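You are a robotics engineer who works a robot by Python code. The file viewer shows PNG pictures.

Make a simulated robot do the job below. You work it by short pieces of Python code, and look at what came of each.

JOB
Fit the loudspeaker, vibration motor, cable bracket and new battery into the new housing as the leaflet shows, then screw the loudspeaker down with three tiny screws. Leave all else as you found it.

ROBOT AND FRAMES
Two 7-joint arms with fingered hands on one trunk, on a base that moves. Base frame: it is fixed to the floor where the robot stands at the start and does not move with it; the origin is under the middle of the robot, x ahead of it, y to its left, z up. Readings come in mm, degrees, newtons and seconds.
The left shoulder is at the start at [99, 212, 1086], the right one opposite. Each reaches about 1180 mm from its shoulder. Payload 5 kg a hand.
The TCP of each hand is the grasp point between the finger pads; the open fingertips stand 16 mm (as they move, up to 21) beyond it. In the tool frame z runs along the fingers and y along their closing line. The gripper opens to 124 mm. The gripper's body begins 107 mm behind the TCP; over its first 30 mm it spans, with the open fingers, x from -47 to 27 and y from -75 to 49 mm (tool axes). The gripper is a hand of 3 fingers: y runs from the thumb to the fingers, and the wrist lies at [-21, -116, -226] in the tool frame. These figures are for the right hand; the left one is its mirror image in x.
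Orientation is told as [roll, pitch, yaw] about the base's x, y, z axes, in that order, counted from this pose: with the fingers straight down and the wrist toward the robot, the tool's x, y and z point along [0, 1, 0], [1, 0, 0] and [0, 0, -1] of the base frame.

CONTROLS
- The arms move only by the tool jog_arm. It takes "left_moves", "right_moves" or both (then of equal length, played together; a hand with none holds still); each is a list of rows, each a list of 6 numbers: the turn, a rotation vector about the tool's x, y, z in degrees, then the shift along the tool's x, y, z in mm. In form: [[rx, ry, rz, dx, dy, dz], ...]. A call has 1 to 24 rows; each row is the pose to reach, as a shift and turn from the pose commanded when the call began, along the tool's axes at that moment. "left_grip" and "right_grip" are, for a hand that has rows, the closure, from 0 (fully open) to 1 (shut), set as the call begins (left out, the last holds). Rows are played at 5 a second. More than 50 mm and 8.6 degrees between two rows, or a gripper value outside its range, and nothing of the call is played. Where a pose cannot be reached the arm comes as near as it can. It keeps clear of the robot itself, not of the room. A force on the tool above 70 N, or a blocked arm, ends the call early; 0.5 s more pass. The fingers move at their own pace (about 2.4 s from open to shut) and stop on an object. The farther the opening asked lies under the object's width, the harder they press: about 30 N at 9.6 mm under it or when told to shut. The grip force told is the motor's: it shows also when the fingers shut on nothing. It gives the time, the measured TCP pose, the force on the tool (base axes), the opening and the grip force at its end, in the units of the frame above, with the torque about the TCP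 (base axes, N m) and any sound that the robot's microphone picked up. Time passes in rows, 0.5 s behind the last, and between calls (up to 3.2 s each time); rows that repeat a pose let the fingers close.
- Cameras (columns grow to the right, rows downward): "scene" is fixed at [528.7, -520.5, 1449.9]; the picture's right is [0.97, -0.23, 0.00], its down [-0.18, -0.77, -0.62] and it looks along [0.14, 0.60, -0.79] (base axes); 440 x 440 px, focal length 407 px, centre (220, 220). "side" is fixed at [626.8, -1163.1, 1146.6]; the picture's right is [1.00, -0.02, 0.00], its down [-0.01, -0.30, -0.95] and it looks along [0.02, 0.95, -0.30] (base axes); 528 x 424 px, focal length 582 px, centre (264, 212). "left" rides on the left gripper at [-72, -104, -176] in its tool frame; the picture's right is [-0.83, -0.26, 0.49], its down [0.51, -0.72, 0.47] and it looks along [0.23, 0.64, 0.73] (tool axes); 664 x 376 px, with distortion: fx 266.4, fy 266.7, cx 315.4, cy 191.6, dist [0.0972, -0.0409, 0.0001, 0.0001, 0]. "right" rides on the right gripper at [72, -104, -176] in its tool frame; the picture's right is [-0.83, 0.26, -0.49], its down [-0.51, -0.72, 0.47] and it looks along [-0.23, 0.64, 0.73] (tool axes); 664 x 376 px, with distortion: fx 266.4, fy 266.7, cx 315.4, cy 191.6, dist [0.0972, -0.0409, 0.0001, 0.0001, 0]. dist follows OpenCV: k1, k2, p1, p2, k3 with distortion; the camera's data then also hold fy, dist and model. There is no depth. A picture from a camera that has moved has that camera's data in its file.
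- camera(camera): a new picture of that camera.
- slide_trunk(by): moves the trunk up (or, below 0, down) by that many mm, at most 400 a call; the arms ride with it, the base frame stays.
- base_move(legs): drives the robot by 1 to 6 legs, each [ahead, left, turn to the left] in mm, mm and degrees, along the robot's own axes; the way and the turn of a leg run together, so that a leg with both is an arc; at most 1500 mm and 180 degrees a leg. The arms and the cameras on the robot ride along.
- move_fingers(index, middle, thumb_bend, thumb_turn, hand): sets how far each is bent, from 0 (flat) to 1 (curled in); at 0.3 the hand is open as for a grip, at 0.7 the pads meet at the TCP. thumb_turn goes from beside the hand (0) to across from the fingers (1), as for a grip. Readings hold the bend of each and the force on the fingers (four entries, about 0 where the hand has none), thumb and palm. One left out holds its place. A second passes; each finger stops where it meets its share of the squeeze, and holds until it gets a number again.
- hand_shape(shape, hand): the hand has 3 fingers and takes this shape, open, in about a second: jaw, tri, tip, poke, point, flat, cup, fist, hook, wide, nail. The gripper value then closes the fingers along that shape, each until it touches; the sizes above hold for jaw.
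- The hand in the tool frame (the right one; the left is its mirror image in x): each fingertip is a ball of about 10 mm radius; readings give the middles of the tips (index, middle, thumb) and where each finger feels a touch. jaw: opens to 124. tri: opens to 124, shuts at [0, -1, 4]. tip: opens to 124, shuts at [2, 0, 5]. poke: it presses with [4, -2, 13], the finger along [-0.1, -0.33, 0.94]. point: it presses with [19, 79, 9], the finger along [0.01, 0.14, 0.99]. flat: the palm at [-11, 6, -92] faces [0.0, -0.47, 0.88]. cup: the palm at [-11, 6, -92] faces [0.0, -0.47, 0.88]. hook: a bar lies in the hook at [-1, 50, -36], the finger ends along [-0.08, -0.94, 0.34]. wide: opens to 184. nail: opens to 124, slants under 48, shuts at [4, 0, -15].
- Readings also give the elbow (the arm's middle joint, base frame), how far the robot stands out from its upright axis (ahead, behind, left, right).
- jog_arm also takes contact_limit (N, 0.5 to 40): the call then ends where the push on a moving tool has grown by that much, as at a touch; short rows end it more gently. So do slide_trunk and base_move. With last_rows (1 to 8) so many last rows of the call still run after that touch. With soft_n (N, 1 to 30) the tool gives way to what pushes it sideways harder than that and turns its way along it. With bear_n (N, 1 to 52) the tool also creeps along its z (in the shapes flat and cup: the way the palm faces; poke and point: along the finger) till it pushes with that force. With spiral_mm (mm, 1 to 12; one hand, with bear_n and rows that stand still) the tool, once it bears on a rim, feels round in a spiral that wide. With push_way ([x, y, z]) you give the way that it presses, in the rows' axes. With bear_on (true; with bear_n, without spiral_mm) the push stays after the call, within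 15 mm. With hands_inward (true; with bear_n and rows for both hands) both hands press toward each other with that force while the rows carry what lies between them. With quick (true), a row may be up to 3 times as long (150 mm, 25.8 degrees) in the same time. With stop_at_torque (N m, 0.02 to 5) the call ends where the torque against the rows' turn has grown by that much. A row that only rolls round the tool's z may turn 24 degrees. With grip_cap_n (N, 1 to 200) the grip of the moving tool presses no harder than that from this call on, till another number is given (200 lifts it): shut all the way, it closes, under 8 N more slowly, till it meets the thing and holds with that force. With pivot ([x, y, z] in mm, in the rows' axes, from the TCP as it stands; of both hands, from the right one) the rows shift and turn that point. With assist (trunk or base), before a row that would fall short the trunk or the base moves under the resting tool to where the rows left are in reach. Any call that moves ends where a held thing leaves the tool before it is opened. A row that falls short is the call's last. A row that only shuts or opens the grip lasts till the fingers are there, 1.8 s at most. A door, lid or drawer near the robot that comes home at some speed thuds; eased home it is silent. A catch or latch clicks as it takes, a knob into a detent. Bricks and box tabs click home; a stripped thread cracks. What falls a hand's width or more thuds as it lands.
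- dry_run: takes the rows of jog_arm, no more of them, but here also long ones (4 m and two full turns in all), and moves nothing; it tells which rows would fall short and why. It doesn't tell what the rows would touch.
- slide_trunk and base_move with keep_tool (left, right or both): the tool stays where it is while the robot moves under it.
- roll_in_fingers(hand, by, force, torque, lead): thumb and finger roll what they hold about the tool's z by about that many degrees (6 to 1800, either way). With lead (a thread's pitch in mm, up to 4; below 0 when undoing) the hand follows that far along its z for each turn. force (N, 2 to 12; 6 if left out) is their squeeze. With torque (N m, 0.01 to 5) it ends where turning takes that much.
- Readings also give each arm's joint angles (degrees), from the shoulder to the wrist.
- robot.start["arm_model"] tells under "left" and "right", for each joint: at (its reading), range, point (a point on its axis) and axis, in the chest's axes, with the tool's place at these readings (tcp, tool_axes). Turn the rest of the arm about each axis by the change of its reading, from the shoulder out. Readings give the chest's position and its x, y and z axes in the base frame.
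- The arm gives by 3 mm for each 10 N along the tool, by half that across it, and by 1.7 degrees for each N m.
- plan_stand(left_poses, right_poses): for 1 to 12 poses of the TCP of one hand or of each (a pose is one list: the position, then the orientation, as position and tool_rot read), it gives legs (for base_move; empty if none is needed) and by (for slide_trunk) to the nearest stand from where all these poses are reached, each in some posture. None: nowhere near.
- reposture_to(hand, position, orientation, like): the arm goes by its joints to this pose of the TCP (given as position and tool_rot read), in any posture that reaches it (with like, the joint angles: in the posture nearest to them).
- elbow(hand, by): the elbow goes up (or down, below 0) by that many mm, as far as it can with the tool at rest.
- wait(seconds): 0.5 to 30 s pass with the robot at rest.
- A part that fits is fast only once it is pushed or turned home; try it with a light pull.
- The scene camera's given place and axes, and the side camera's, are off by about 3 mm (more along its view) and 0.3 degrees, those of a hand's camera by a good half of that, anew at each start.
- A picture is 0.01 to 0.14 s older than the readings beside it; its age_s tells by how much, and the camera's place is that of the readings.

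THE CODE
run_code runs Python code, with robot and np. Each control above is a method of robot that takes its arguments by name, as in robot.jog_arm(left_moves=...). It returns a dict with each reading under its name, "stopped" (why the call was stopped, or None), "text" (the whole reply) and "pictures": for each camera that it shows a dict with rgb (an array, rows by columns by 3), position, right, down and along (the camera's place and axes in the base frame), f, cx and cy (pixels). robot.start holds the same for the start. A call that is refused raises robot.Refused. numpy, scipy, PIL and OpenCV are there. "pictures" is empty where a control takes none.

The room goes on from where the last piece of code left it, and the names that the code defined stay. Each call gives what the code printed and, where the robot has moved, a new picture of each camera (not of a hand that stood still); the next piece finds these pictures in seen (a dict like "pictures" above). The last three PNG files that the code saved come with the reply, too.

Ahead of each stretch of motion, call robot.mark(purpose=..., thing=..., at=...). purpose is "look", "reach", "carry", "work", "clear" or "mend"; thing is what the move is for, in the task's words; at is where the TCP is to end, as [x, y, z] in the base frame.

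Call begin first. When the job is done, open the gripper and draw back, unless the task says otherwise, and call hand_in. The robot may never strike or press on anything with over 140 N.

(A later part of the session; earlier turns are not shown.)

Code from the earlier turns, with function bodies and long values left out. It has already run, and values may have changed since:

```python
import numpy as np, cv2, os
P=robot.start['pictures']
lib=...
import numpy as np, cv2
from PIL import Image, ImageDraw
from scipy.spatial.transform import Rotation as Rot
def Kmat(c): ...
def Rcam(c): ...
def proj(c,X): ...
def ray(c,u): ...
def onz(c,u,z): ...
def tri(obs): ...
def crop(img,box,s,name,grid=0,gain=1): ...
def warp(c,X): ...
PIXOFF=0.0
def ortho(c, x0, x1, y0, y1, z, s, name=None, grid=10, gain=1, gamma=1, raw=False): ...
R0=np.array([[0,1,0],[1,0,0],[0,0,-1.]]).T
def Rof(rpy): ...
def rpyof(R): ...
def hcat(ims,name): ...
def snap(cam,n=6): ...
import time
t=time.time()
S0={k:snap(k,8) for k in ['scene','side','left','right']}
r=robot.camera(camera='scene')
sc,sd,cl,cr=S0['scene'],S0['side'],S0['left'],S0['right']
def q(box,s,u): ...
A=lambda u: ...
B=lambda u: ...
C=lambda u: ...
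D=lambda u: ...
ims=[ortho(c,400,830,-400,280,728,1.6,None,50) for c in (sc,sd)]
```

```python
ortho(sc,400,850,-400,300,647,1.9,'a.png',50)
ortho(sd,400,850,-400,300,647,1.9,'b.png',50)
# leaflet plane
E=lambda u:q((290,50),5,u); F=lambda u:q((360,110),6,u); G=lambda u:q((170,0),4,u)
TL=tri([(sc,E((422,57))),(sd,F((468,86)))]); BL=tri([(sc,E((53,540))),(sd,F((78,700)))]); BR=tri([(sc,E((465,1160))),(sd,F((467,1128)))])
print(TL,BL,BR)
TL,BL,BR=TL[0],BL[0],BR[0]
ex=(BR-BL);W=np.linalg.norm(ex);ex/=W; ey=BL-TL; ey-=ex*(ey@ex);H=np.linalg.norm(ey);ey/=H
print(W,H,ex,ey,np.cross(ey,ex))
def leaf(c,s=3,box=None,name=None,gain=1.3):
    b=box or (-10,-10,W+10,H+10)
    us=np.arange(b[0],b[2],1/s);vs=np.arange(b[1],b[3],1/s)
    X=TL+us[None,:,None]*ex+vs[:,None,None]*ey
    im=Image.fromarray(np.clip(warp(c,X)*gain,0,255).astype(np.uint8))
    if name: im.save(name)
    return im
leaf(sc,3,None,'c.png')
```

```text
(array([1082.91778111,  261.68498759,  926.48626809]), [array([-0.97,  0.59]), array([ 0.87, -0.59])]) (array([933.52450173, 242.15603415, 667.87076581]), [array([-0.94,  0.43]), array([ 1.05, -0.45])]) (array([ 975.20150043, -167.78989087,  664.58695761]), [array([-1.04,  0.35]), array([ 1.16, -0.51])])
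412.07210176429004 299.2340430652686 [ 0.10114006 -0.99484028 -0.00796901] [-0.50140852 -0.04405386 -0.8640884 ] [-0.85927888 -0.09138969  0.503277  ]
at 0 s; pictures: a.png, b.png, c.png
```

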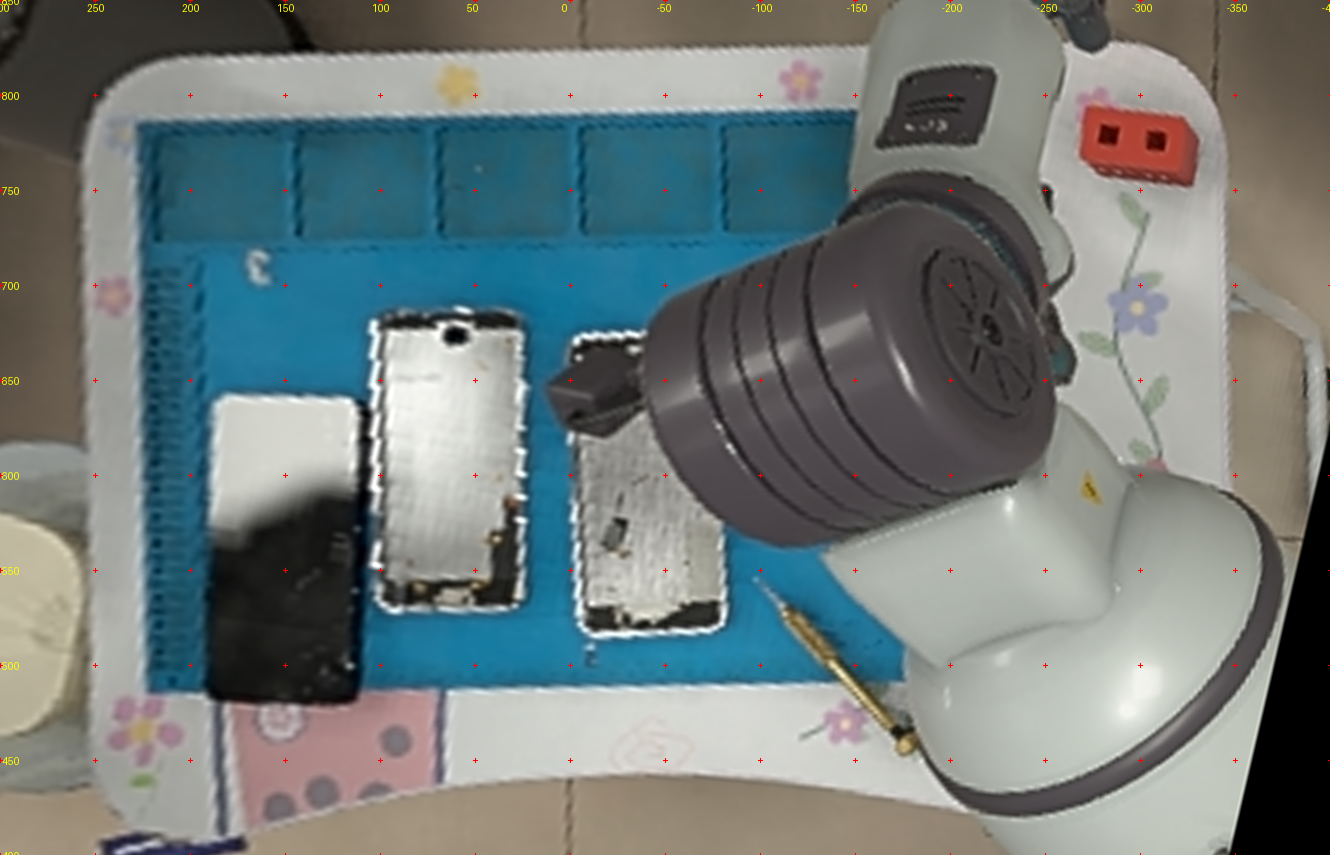

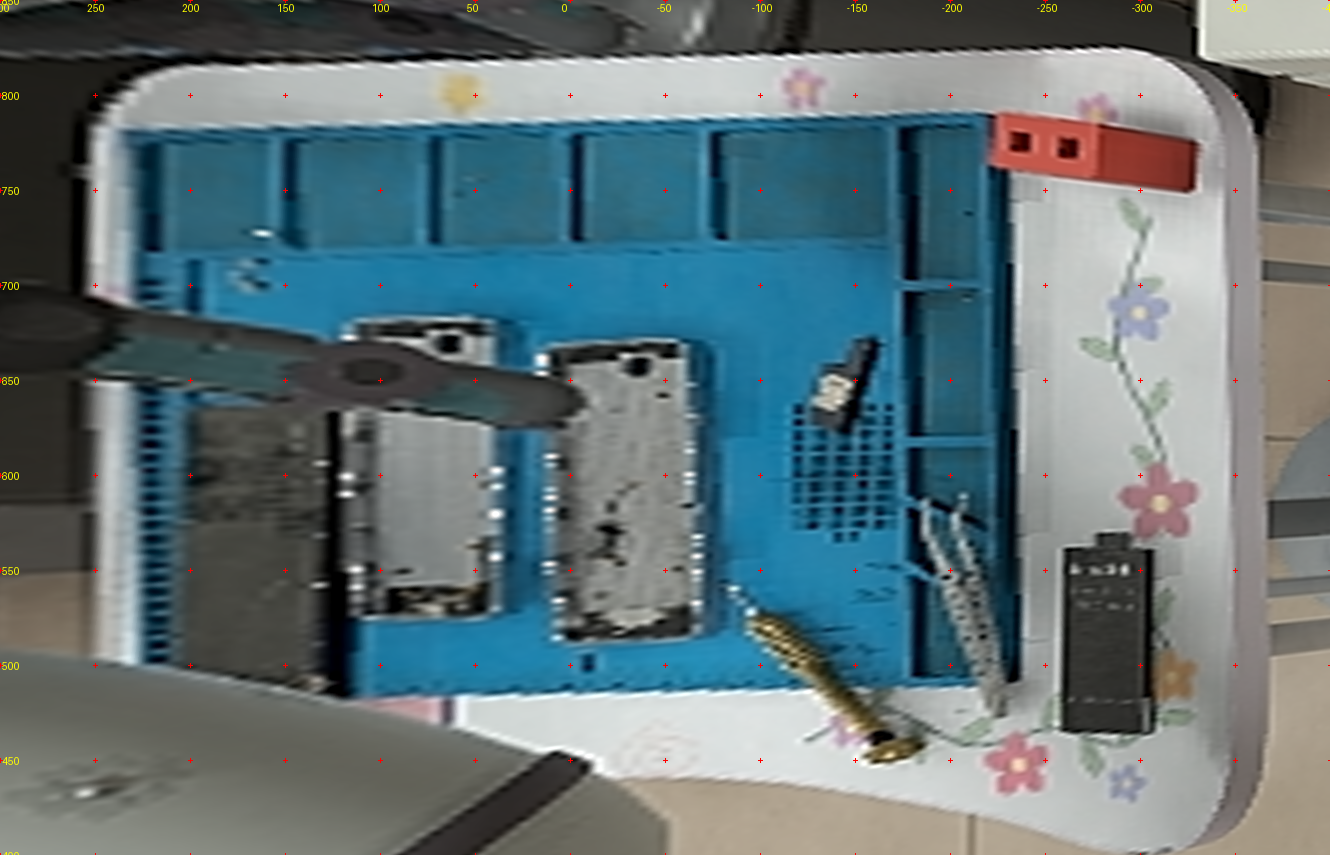

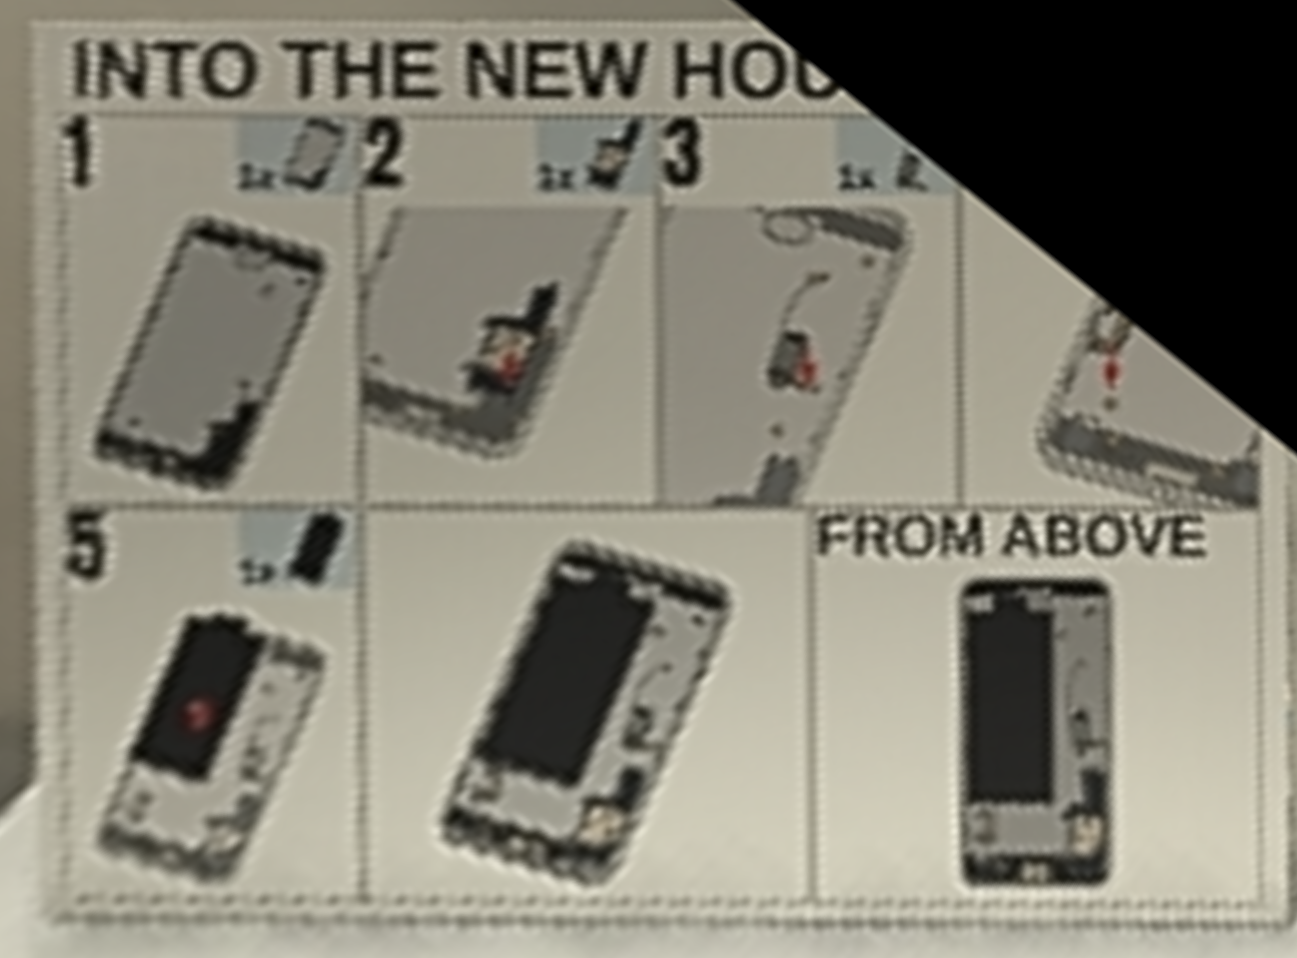

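```python
leaf(sd,3,None,'a.png'); leaf(cl,4,(0,80,412,300),'b.png'); leaf(cr,8,(230,150,412,300),'c.png')
```

```text
at 0 s; pictures: a.png, b.png, c.png
```

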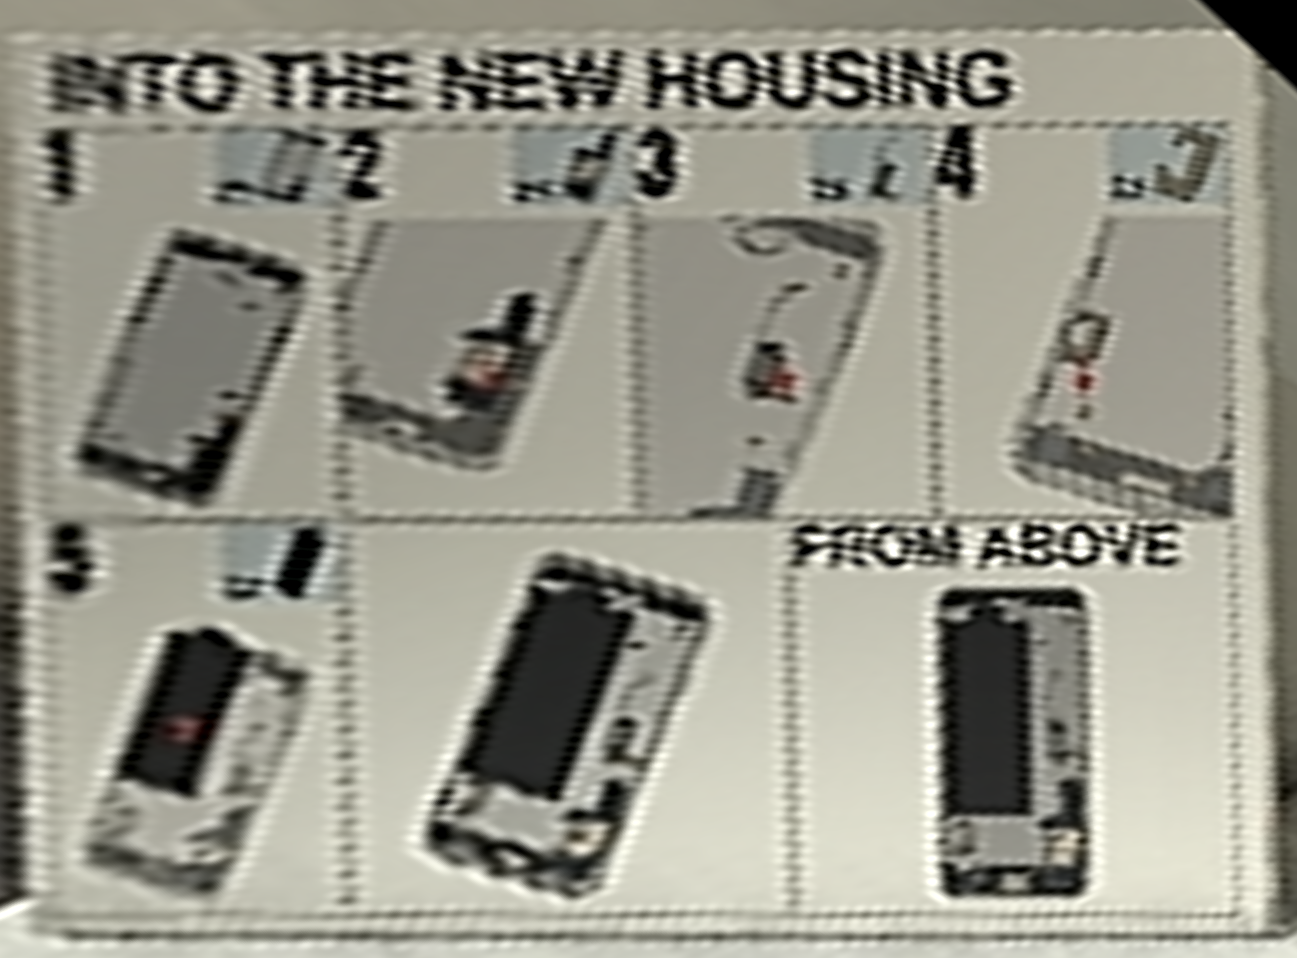

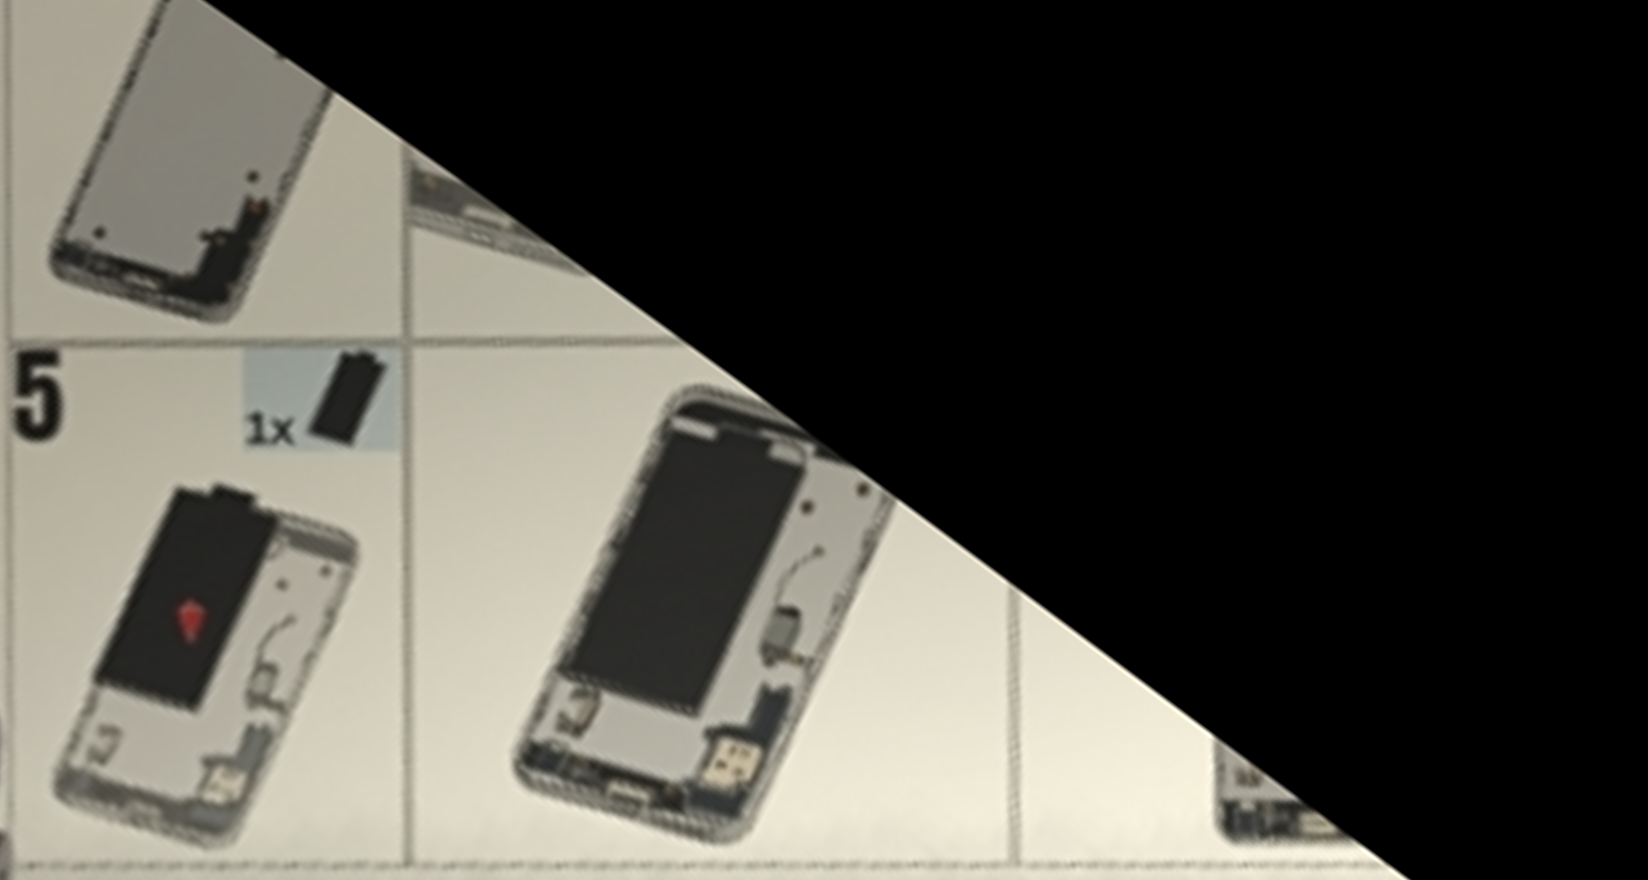

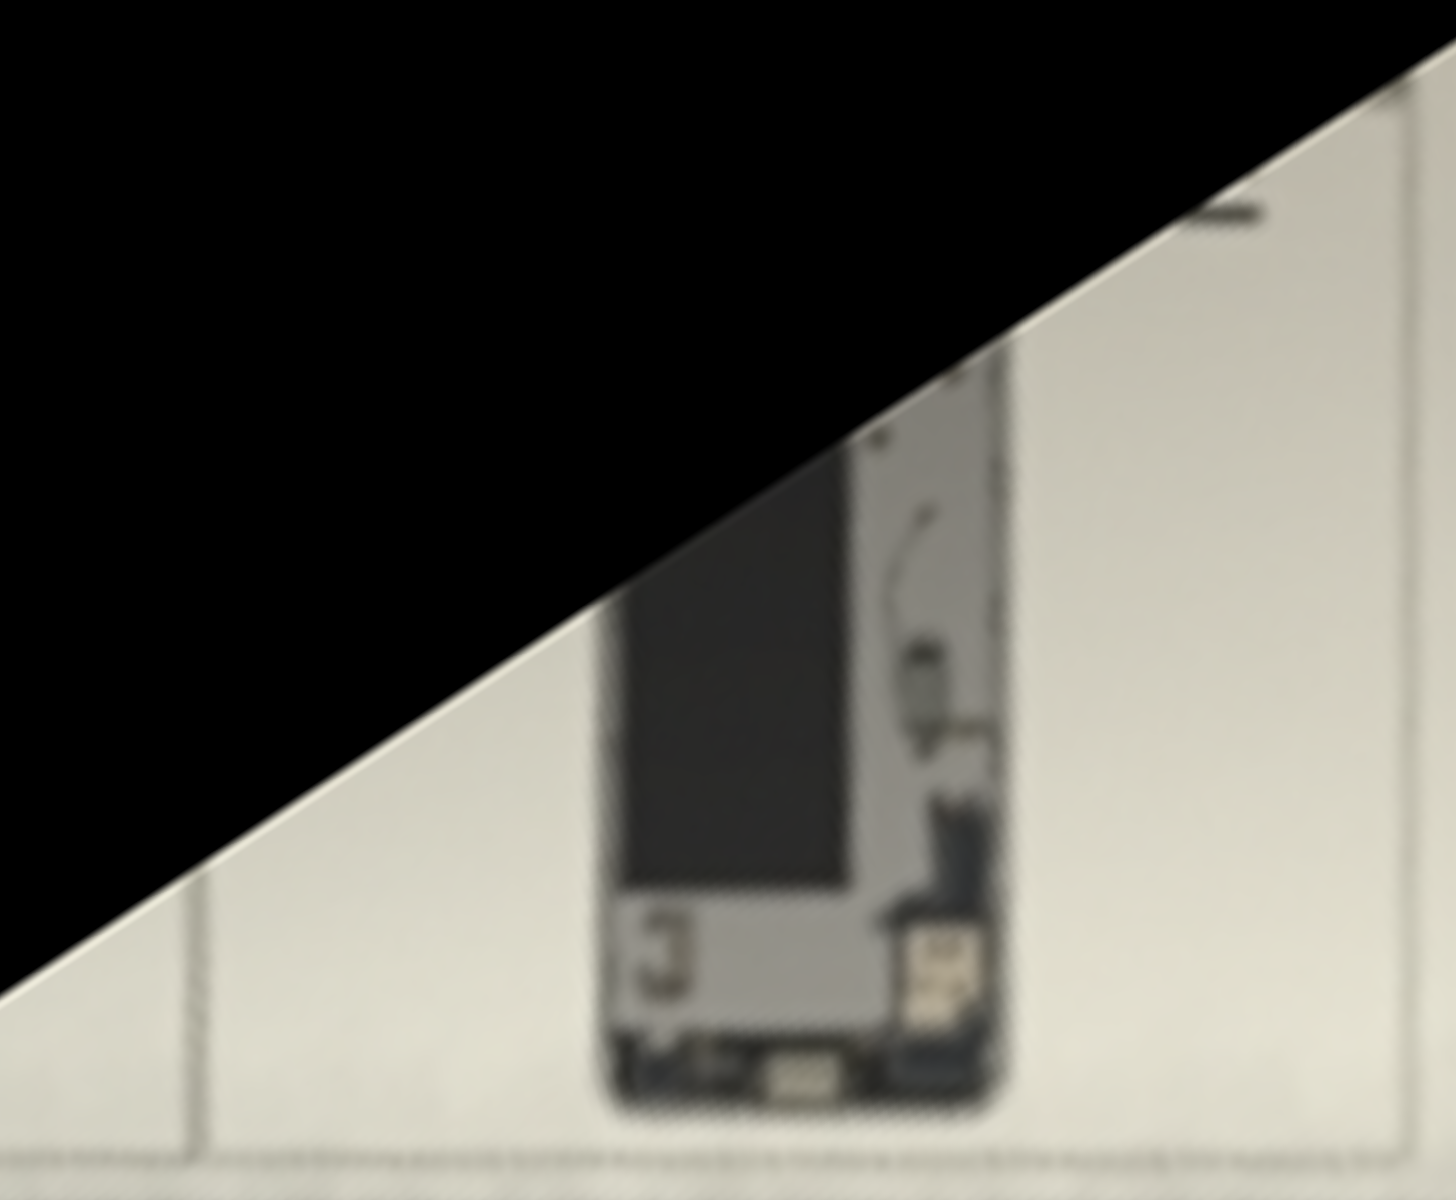

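```python
ortho(cl,660,800,0,230,647,7,'a.png',20)
ortho(cr,590,800,-240,-60,647,6,'b.png',20)
hcat([crop(cl['rgb'],(int(u)-8,int(v)-8,int(u)+9,int(v)+9),14,None) for u,v in [(381,257),(439,275),(393,294),(538,195),(529,209)]]+[crop(cr['rgb'],(int(u)-8,int(v)-8,int(u)+9,int(v)+9),14,None) for u,v in [(178,266),(200,232)]],'c.png')
```

```text
at 0 s; pictures: a.png, b.png, c.png
```

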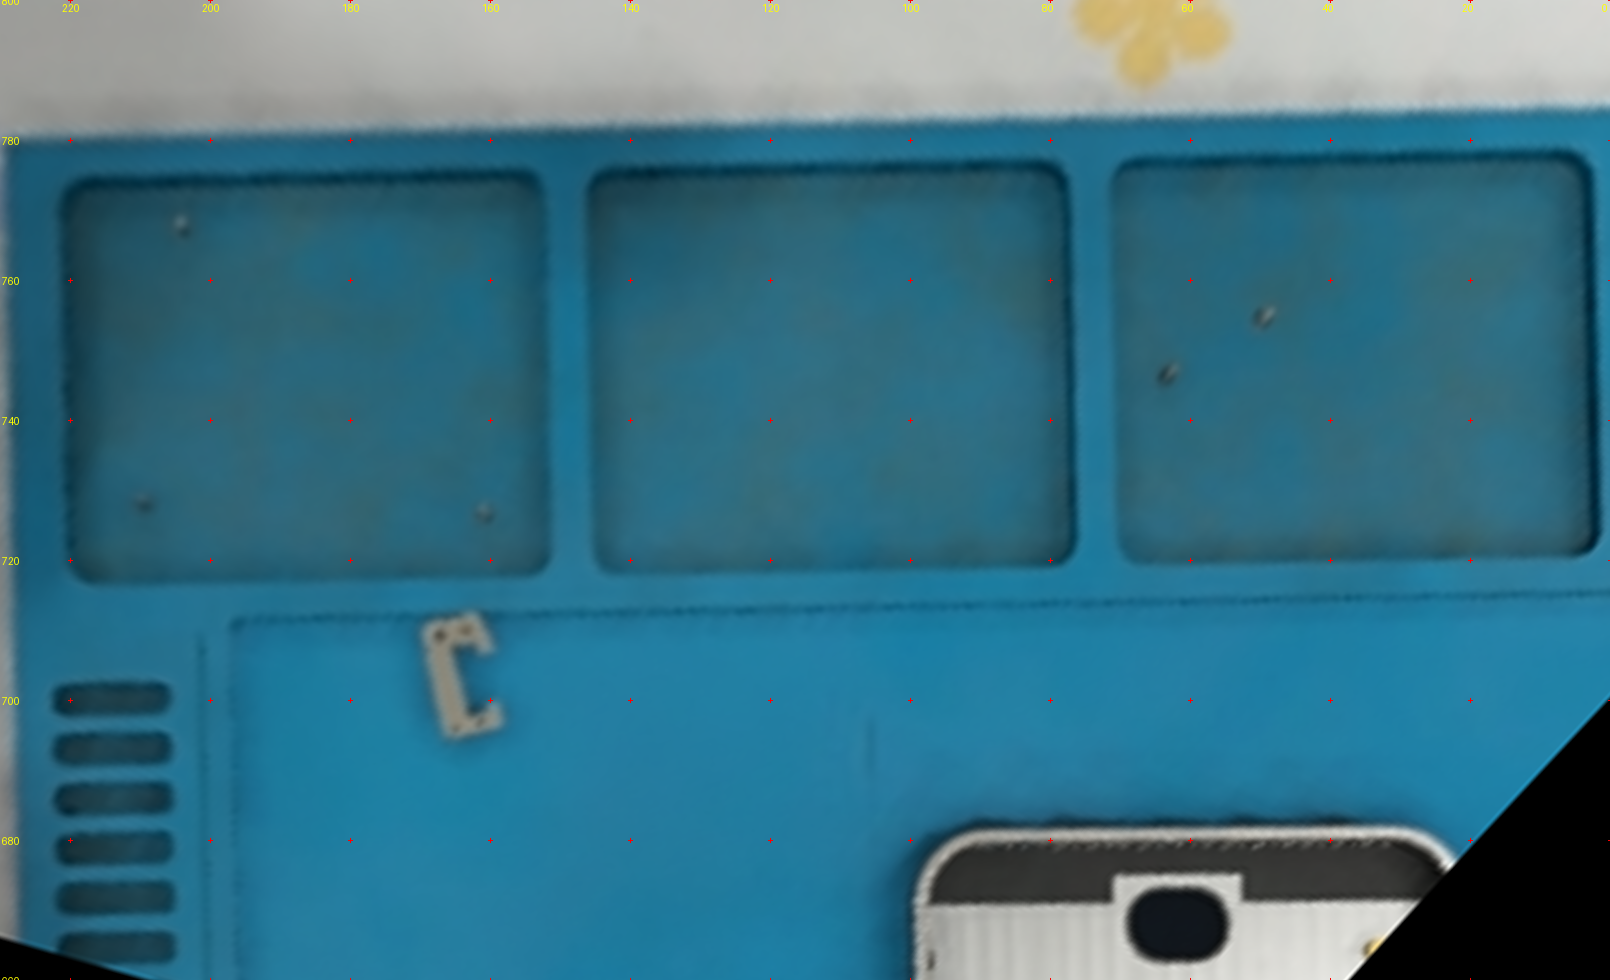

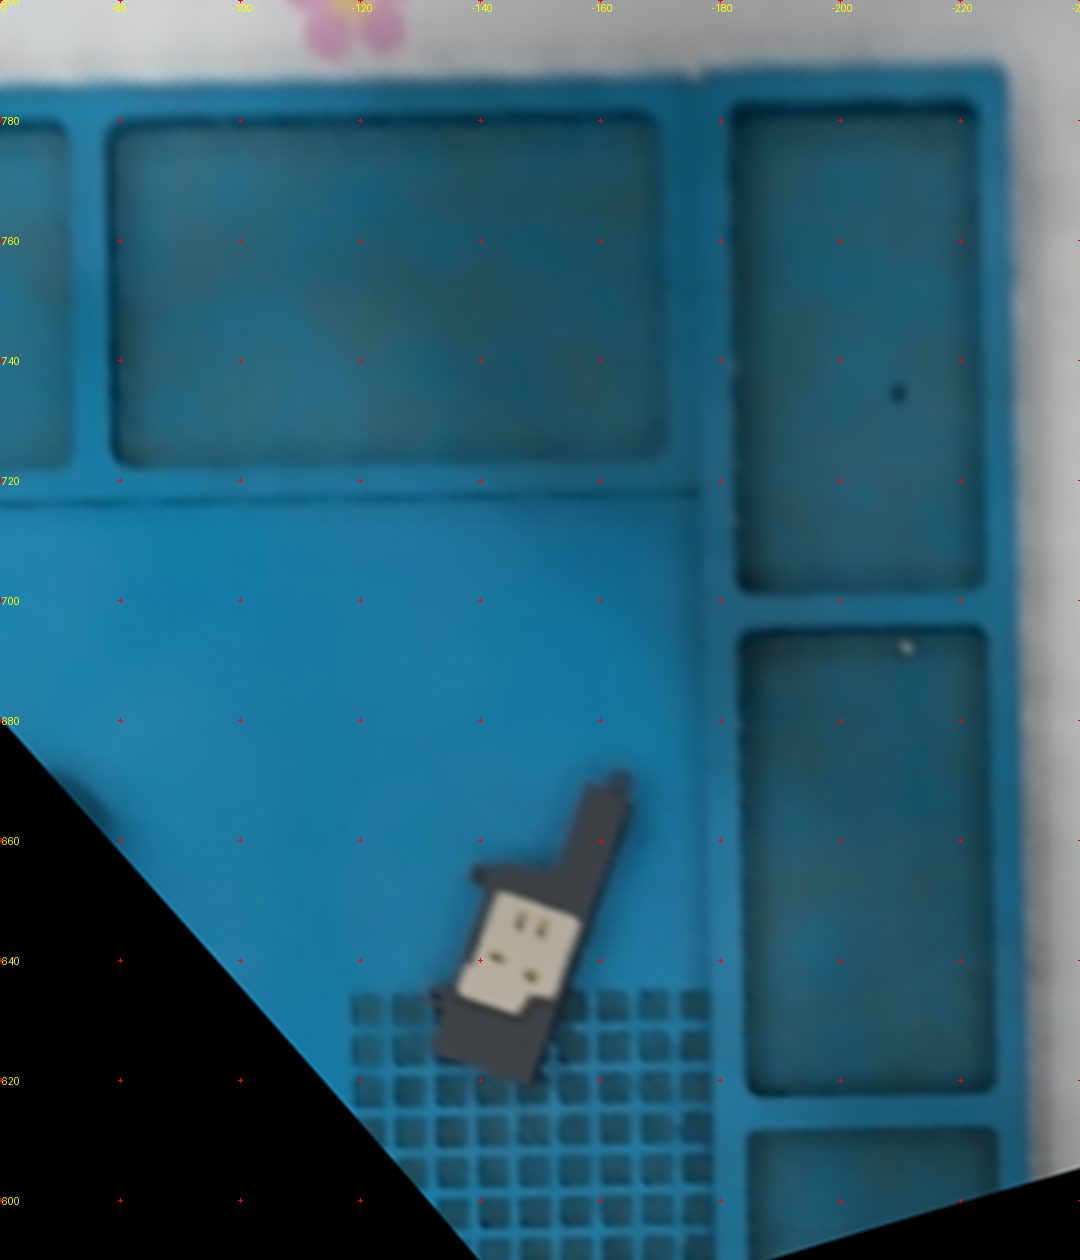

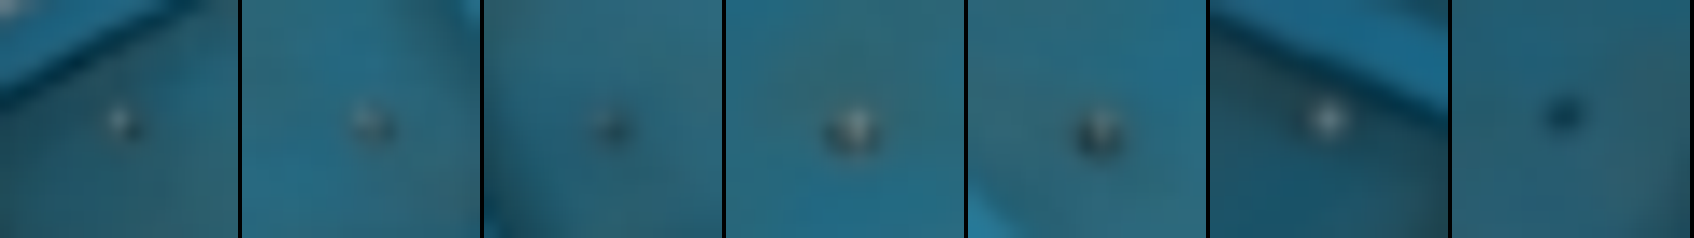

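```python
lib2 = r'''
from scipy.optimize import least_squares
AM=robot.start['arm_model']
def fk(h,qd,st=None):
    st=st or LAST
    m=AM[h]; R=np.eye(3); t=np.zeros(3); pts=[]
    for i in range(7):
        a=np.array(m['axis'][i]);p=np.array(m['point'][i])
        pts.append(R@p+t)
        Ri=Rot.from_rotvec(a/np.linalg.norm(a)*np.radians(qd[i]-m['at'][i])).as_matrix()
        t=R@(p-Ri@p)+t; R=R@Ri
    Cc=np.array(st['chest axes']).T; c=np.array(st['chest position'])
    return c+Cc@(R@np.array(m['tcp'])+t), Cc@R@np.array(m['tool_axes']).T, np.array([c+Cc@p for p in pts])
def ik(h,p,R,q0=None,w=0.02):
    q0=np.array(q0 if q0 is not None else LAST[h+'_joint angles'],float); rg=np.array(AM[h]['range'])
    def f(qd):
        pp,RR,_=fk(h,qd); return np.r_[pp-p,200*Rot.from_matrix(RR@R.T).as_rotvec(),w*(qd-q0)]
    s=least_squares(f,np.clip(q0,rg[:,0]+1.1,rg[:,1]-1.1),bounds=(rg[:,0]+1,rg[:,1]-1))
    return s.x,np.linalg.norm(s.fun[:6])
def pose(h,r=None):
    r=r or LAST
    return np.array(r[h+'_position'],float),Rof(r[h+'_tool_rot'])
def rel(p0,R0_,p,R):
    return list(np.degrees(Rot.from_matrix(R0_.T@R).as_rotvec()))+list(R0_.T@(np.asarray(p,float)-p0))
def path(p0,R0_,wps,n=None,step=32,rstep=7.0,blend=True):
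    # wps: list of (p,R); returns list of (p,R), corners rounded
    Ps=[np.array(p0,float)]+[np.array(w[0],float) for w in wps]; Rs=[R0_]+[w[1] for w in wps]
    L=[max(np.linalg.norm(Ps[i+1]-Ps[i])/step,np.degrees(Rot.from_matrix(Rs[i].T@Rs[i+1]).magnitude())/rstep,1e-3) for i in range(len(wps))]
    cum=np.r_[0,np.cumsum(L)]
    N=n or max(1,int(np.ceil(cum[-1]*1.12)))
    out=[]
    for k in range(1,N+1):
        u=k/N; u=u-0.12*np.sin(2*np.pi*u)/(2*np.pi) if N>2 else u
        s=u*cum[-1]; i=min(np.searchsorted(cum,s,side='right')-1,len(wps)-1); a=min((s-cum[i])/L[i],1)
        out.append((Ps[i]+a*(Ps[i+1]-Ps[i]),Rs[i]@Rot.from_rotvec(a*Rot.from_matrix(Rs[i].T@Rs[i+1]).as_rotvec()).as_matrix()))
    if blend and len(wps)>1 and N>3:
        Q=[Ps[0]]+[o[0] for o in out]
        out=[((.25*Q[k]+.5*Q[k+1]+.25*Q[k+2]) if k<N-1 else Q[k+1],out[k][1]) for k in range(N)]
    return out
def show(r,hs=('left','right')):
    print('t',r.get('t'),'stopped:',r.get('stopped'))
    for h in hs:
        print(' ',h,r[h+'_position'],r[h+'_tool_rot'],'F',r[h+'_wrist_force'],'T',r[h+'_ft_torque'],'w',r[h+'_width'],'g',r[h+'_grasp_force'],'ff',r[h+'_finger forces'])
        print('     tips',r[h+'_fingertips'],'q',r[h+'_joint angles'])
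    std=('t:','left_position','left_tool_rot','left_wrist','left_ft','left_width','left_grasp','left_shape','left_bend','left_finger','left_joint','left_elbow','trunk travel','robot x','stands out','chest')
    std=std+tuple(s.replace('left_','right_') for s in std)
    for l in r['text'].split('\n'):
        if l.strip() and not l.startswith(std): print('   >',l)
def upd(r,hs=('left','right'),quiet=False):
    global LAST
    LAST=r; LOG.append({k:v for k,v in r.items() if k!='pictures'})
    if not quiet: show(r,hs)
    return r
def mkrows(n=None,step=32,rstep=7.0,**hw):
    ps={h:path(*pose(h),w,n,step,rstep) for h,w in hw.items()}
    N=max(len(p) for p in ps.values())
    ps={h:path(*pose(h),w,N,step,rstep) for h,w in hw.items()}
    return ps
def dry(**hw):
    ps=mkrows(**hw); a={}
    for h,pp in ps.items():
        k=int(np.ceil(len(pp)/24)); pp=pp[::-1][::k][::-1]
        a[h+'_moves']=[[float(x) for x in rel(*pose(h),*p)] for p in pp]
    r=robot.dry_run(**a); print(len(list(ps.values())[0]),'rows:',r['text']); return r
def go(left=None,right=None,n=None,step=32,rstep=7.0,quiet=False,**kw):
    hw={h:w for h,w in (('left',left),('right',right)) if w}
    ps=mkrows(n,step,rstep,**hw); N=len(list(ps.values())[0])
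    nb=int(np.ceil(N/24)); base={h:pose(h) for h in hw}
    for idx in np.array_split(np.arange(N),nb):
        a={h+'_moves':[[float(x) for x in rel(*base[h],*ps[h][i])] for i in idx] for h in hw}
        r=robot.jog_arm(**a,**kw); upd(r,tuple(hw),quiet or idx[-1]!=N-1)
        if r['stopped']: 
            print('STOPPED',r['stopped']); break
        base={h:ps[h][idx[-1]] for h in hw}
    return r
def shift(h,ds,quiet=False,**kw):
    # ds: list of base-frame shifts (3) or (3+rotvec deg base) from the commanded pose
    p,R=pose(h); rows=[]
    for d in ds:
        d=np.array(d,float); rv=R.T@d[3:] if len(d)>3 else np.zeros(3)
        rows.append([float(x) for x in np.r_[rv,R.T@d[:3]]])
    return upd(robot.jog_arm(**{h+'_moves':rows},**kw),(h,),quiet)
def snap(cam,n=6):
    ps=[robot.camera(camera=cam)['pictures'][cam] for i in range(n)]
    c=dict(ps[-1]); c['rgb']=np.mean([p['rgb'].astype(np.float32) for p in ps],0); c['cam']=cam
    c['st']={k:v for k,v in LAST.items() if k!='pictures'}
    return c
def Rz(a): return Rot.from_euler('z',a,degrees=True).as_matrix()
def Ry(a): return Rot.from_euler('y',a,degrees=True).as_matrix()
def Rx(a): return Rot.from_euler('x',a,degrees=True).as_matrix()
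'''
open('lib2.py','w').write(lib2); LAST=robot.start; LOG=[]; exec(lib2)
np.set_printoptions(precision=2,suppress=True,linewidth=160)
MOUNT={}
for h in ('left','right'):
    p,R,pts=fk(h,LAST[h+'_joint angles']); print(p,rpyof(R),pts)
    p,R=pose(h); c=P[h]; MOUNT[h]=(R.T@(c['position']-p),Rcam(c)@R); print(MOUNT[h])
def camat(h,p,R):
    c=dict(P[h]); c['position']=p+R@MOUNT[h][0]; M=MOUNT[h][1]@R.T; c['right'],c['down'],c['along']=M; return c
for yaw in (70,90):
    for p in ([640,-144,720],[560,37,650]):
        qq,e=ik('right',np.array(p,float),Rof([0,0,yaw])); print(yaw,p,qq,e,fk('right',qq)[2][3])
dry(right=[([640,-144,720],Rof([0,0,70.5]))])
```

```text
[752.73 229.22 762.9 ] [-0.04 -0.02  0.02] [[  99.05  127.5  1086.1 ]
 [  99.05  211.3  1086.1 ]
 [ 157.66  256.18  962.95]
 [ 327.11  356.01  689.62]
 [ 444.98  327.69  770.55]
 [ 636.9   250.65  988.35]
 [ 669.94  250.63  944.42]]
(array([ -70.62, -105.63, -174.72]), array([[-0.83, -0.26,  0.49],
       [ 0.51, -0.72,  0.47],
       [ 0.23,  0.64,  0.73]]))
[ 709.23 -295.55  787.04] [-0.02 -0.07  0.07] [[  99.05 -128.4  1086.1 ]
 [  99.05 -212.1  1086.1 ]
 [ 146.36 -287.34  973.36]
 [ 290.29 -459.53  722.29]
 [ 406.2  -423.54  803.07]
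 [ 593.25 -316.97 1012.37]
 [ 626.38 -316.93  968.53]]
(array([  70.69, -106.38, -174.98]), array([[-0.83,  0.26, -0.49],
       [-0.51, -0.72,  0.47],
       [-0.23,  0.64,  0.73]]))
70 [640, -144, 720] [ 57.86  27.41 -13.81 117.11  62.12 -96.63 -31.02] 0.009050904751014412 [ 289.94 -424.8   700.78]
70 [560, 37, 650] [ 54.61  20.4  -34.62 122.45  44.87 -87.49 -17.56] 0.005998513521117069 [ 271.27 -359.81  663.41]
90 [640, -144, 720] [  61.52   24.66  -13.83  110.93   69.86 -105.4   -48.34] 0.010923967479982196 [ 318.36 -403.96  704.99]
90 [560, 37, 650] [ 57.32  18.27 -33.01 116.99  56.46 -93.44 -36.67] 0.008976661357061665 [ 293.35 -343.56  667.63]
12 rows: every row is in reach
right fingertips at the last pose, as now bent (base frame): [[655.0, -75.0, 715.0], [679.0, -82.0, 714.0], [616.0, -213.0, 717.0]]
at 0 s; pictures: scene, side
```

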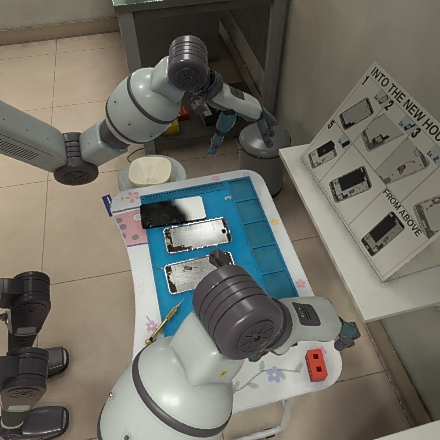

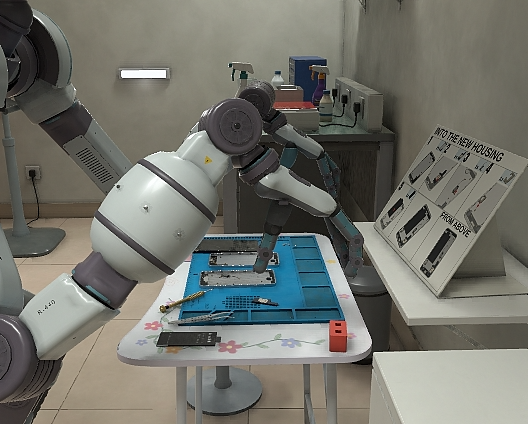

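```python
def armsph(h,qd,st=None):
    p,R,pts=fk(h,qd,st); S=[]
    for a in (0.3,0.6): S.append((pts[2]+(pts[3]-pts[2])*a,75))
    S.append((pts[3],72)); S.append(((pts[3]+pts[4])/2,52)); S.append((pts[4],50))
    for a,r in ((0.25,65),(0.42,78),(0.6,65),(0.8,45),(1,52)): S.append((pts[4]+(pts[5]-pts[4])*a,r))
    return S
def handsph(h,p,R,shape='nail'):
    s=1 if h=='right' else -1
    L=[((-21,-116,-226),42),((-18,-80,-190),42),((-15,-45,-155),42),((-12,-15,-120),40),((-8,15,-95),36),((-5,38,-65),28),((-3,38,-35),26),((0,15,-8),22),((0,-35,-95),26),((0,-48,-60),20),((0,-35,-30),16),((0,-14,-8),14),((72,-104,-176),22),((45,-108,-195),22)]
    return [(p+R@(np.array(c,float)*[s,1,1]),r) for c,r in L]
def drawsph(c,S,name,s=2):
    im=crop(c['rgb'],(0,0,c['rgb'].shape[1],c['rgb'].shape[0]),s,None); d=ImageDraw.Draw(im)
    for x,r in S:
        u=proj(c,x)*s; rr=r*c['f']/((x-c['position'])@c['along'])*s
        if rr>0: d.ellipse([u[0]-rr,u[1]-rr,u[0]+rr,u[1]+rr],outline='red')
    im.save(name)
S=[]
for h in ('left','right'): S+=armsph(h,LAST[h+'_joint angles'])+handsph(h,*pose(h))
drawsph(sc,S,'a.png'); drawsph(sd,S,'b.png')
def boxd(x,lo,hi): return np.linalg.norm(np.maximum(0,np.maximum(np.array(lo)-x,x-np.array(hi))))
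def tabclear(S): return min(boxd(x,(400,-345,620),(825,255,650))-r for x,r in S)
for dz in (0,60,120):
  st=dict(LAST); st['chest position']=list(np.array(LAST['chest position'])+[0,0,dz])
  sv=LAST; LAST=st
  for yaw,p in ((70,[640,-144,640]),(90,[560,37,640]),(90,[515,-283,640]),(0,[515,-283,640]),(90,[610,80,640])):
    qq,e=ik('right',np.array(p,float),Rof([0,0,yaw])); print(dz,yaw,p,qq,round(e,1),fk('right',qq)[2][3],round(tabclear(armsph('right',qq))))
  LAST=sv
```

```text
0 70 [640, -144, 640] [ 52.38  27.81 -15.82 113.05  59.12 -89.01 -36.89] 0.0 [ 251.73 -426.67  685.11] 35
0 90 [560, 37, 640] [ 56.7   18.43 -33.26 116.38  56.06 -92.52 -37.49] 0.0 [ 288.68 -344.77  665.88] 12
0 90 [515, -283, 640] [  36.55   34.06    3.86  119.86   75.31 -102.8   -62.15] 0.0 [ 137.57 -482.07  691.4 ] 89
0 0 [515, -283, 640] [ 21.15  29.83   2.1  139.99  19.64 -84.83  21.23] 0.0 [  26.44 -451.27  676.61] 114
0 90 [610, 80, 640] [ 61.72  12.63 -34.63 107.51  54.02 -92.22 -39.25] 0.0 [ 329.13 -296.85  673.76] -5
60 70 [640, -144, 640] [ 49.27  27.55 -17.33 108.91  57.39 -83.44 -41.35] 0.0 [ 229.78 -423.93  736.  ] 68
60 90 [560, 37, 640] [ 53.43  19.07 -34.62 112.18  53.98 -87.03 -42.35] 0.0 [ 263.51 -349.18  716.78] 47
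60 90 [515, -283, 640] [ 33.54  34.12   1.08 115.58  72.44 -97.03 -67.61] 0.0 [ 116.85 -481.08  749.26] 108
60 0 [515, -283, 640] [ 17.4   29.1   -0.25 134.81  16.15 -76.07  20.86] 0.0 [  -1.33 -444.67  738.69] 137
60 90 [610, 80, 640] [ 58.63  13.09 -35.72 103.43  52.25 -87.05 -43.89] 0.0 [ 305.93 -300.07  722.29] 40
120 70 [640, -144, 640] [ 46.98  26.76 -18.72 103.84  56.12 -78.1  -45.99] 0.0 [ 213.63 -417.28  787.86] 95
120 90 [560, 37, 640] [ 50.79  19.04 -35.69 107.06  52.44 -81.69 -47.29] 0.0 [ 243.3  -348.46  769.35] 84
120 90 [515, -283, 640] [ 31.76  33.73  -1.84 110.4   70.15 -91.64 -72.82] 0.0 [ 104.34 -476.87  806.08] 127
120 0 [515, -283, 640] [ 15.25  28.34  -2.7  128.83  13.21 -67.96  20.86] 0.0 [ -17.94 -437.75  799.22] 154
120 90 [610, 80, 640] [ 56.09  12.94 -36.5   98.4   50.92 -81.93 -48.71] 0.0 [ 286.82 -298.51  773.17] 81
at 0 s; pictures: a.png, b.png
```

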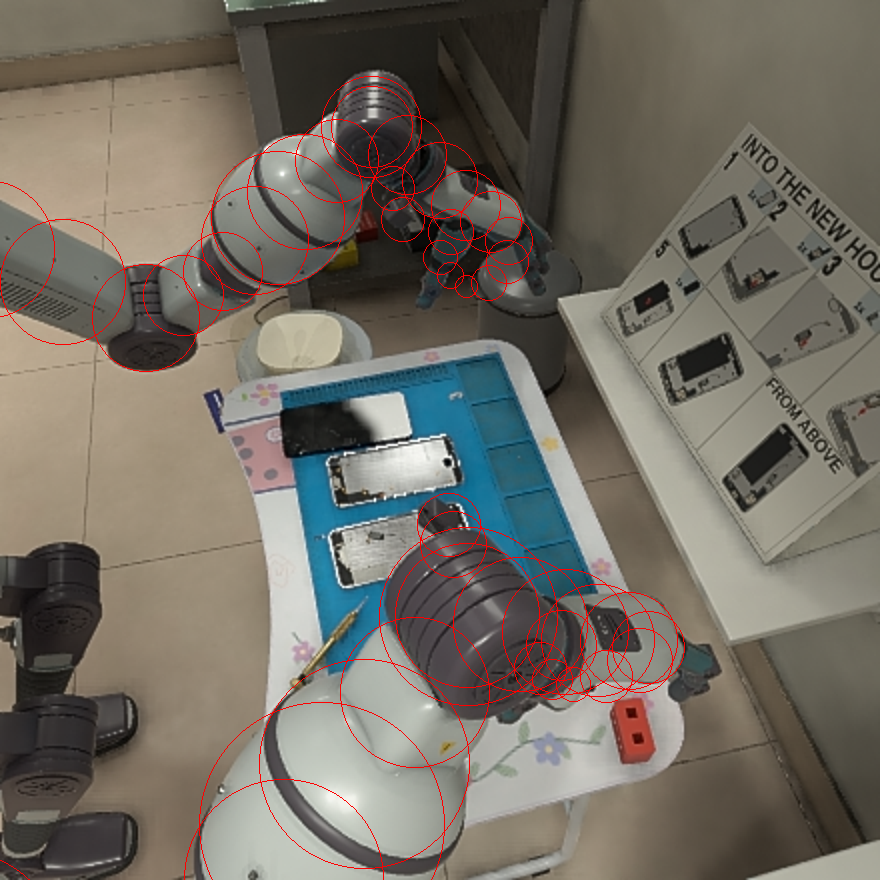

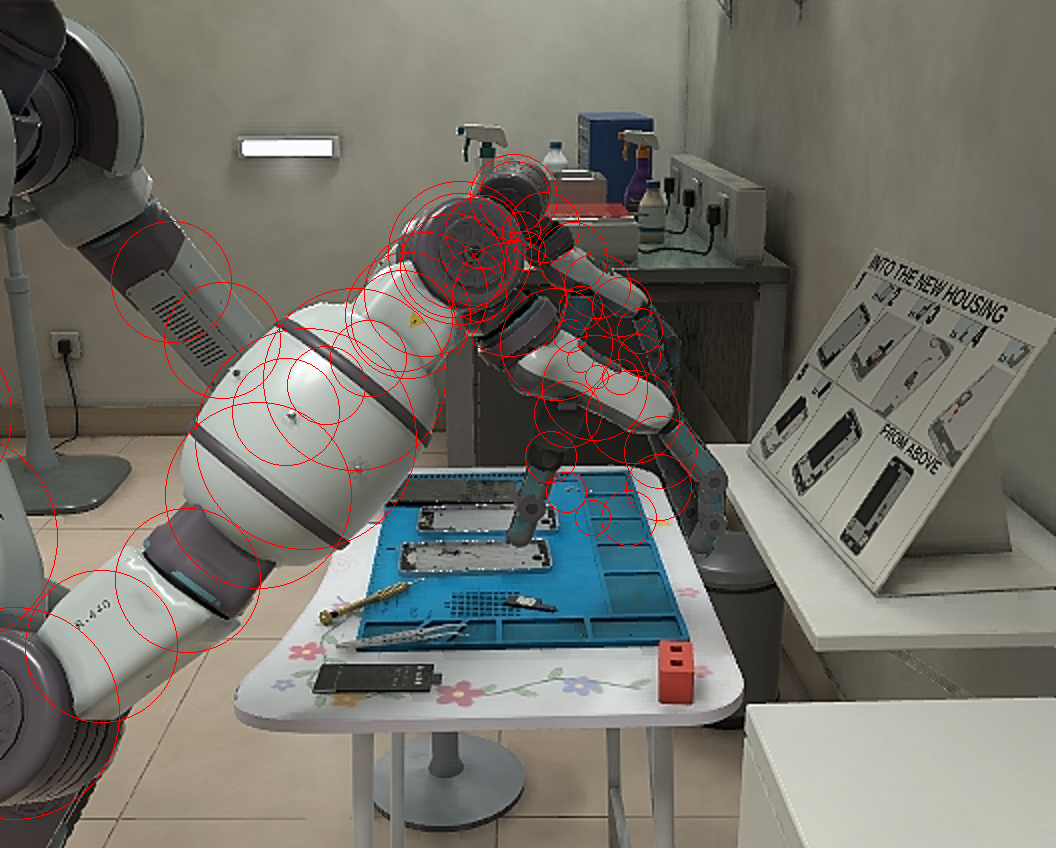

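```python
robot.mark(purpose='reach',thing='loudspeaker',at=[638,-144,690])
r=upd(robot.slide_trunk(by=110,keep_tool='both'))
print(r['chest position'],r['chest axes'],r['left_elbow'],r['right_elbow'],r['trunk travel left (down, up)'])
r=upd(robot.hand_shape(shape='nail',hand='right'),('right',))
r=go(right=[([638,-144,690],Rof([0,0,70.5]))],right_grip=0.72)
print(r['right_bend'],r['right_elbow'])
R1=snap('right',8); SD1=snap('side',6)
p,R=pose('right'); print(R.T@(R1['position']-p))
crop(R1['rgb'],(0,0,664,376),2.4,'a.png',40)
crop(SD1['rgb'],(170,180,350,330),7,'b.png',20)
```

```text
t 2.3 stopped: None
  left [752.6, 228.9, 763.3] [0.0, 0.2, 0.1] F [0.7, 0.0, -0.5] T [0.0, -0.02, -0.02] w 123.3 g 0.0 ff [0.1, 0.0, 0.0, 0.1, 0.0, 0.0]
     tips [[-8.9, 71.3, 3.4], [16.3, 72.4, 5.7], [0.0, -71.7, 1.7]] q [49.9, 17.9, -9.6, 109.1, 13.8, -88.2, 14.5]
  right [709.3, -295.9, 785.2] [0.1, 0.1, 0.1] F [-0.3, 0.9, 0.2] T [0.0, -0.04, 0.0] w 123.7 g 0.1 ff [0.0, 0.0, 0.0, 0.0, 0.1, 0.0]
     tips [[9.2, 70.8, 4.0], [-15.6, 72.2, 4.6], [-0.4, -72.2, 2.8]] q [46.3, 30.3, -8.4, 115.5, 24.3, -87.7, 19.3]
[64.9, 0.1, 1199.0] [[0.8602, 0.0, -0.51], [0.0, 1.0, 0.0], [0.51, 0.0, 0.8602]] [263.6, 355.3, 768.4] [224.8, -450.0, 799.1] [-385.0, 178.0]
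t 3.2 stopped: None
  right [709.6, -295.8, 786.7] [0.1, 0.0, 0.1] F [0.1, 0.2, 0.1] T [0.0, 0.02, 0.01] w 116.5 g 0.1 ff [0.1, 0.0, 0.0, 0.0, 0.1, 0.1]
     tips [[-0.2, 71.4, 3.0], [-13.5, -3.3, -54.9], [-0.4, -72.2, 2.8]] q [46.4, 30.3, -8.4, 115.5, 24.3, -87.8, 19.4]
t 6.5 stopped: None
  right [637.7, -142.7, 690.1] [-0.4, 0.1, 70.4] F [0.0, 0.3, -0.5] T [0.01, 0.01, 0.03] w 35.0 g 0.0 ff [0.0, 0.0, 0.0, 0.0, 0.1, 0.0]
     tips [[4.1, 27.5, -15.5], [-13.0, -3.7, -56.5], [3.0, -27.4, -15.4]] q [49.1, 33.9, -25.5, 107.2, 62.0, -77.2, -37.7]
   > right joints allow a turn about the tool's z of: [170.0, -170.0]
[0.7, 0.93, 0.5, 1.0] [239.7, -465.7, 815.8]
[  72.51 -105.64 -175.43]
at 6 s; pictures: scene, right, side, a.png, b.png
```

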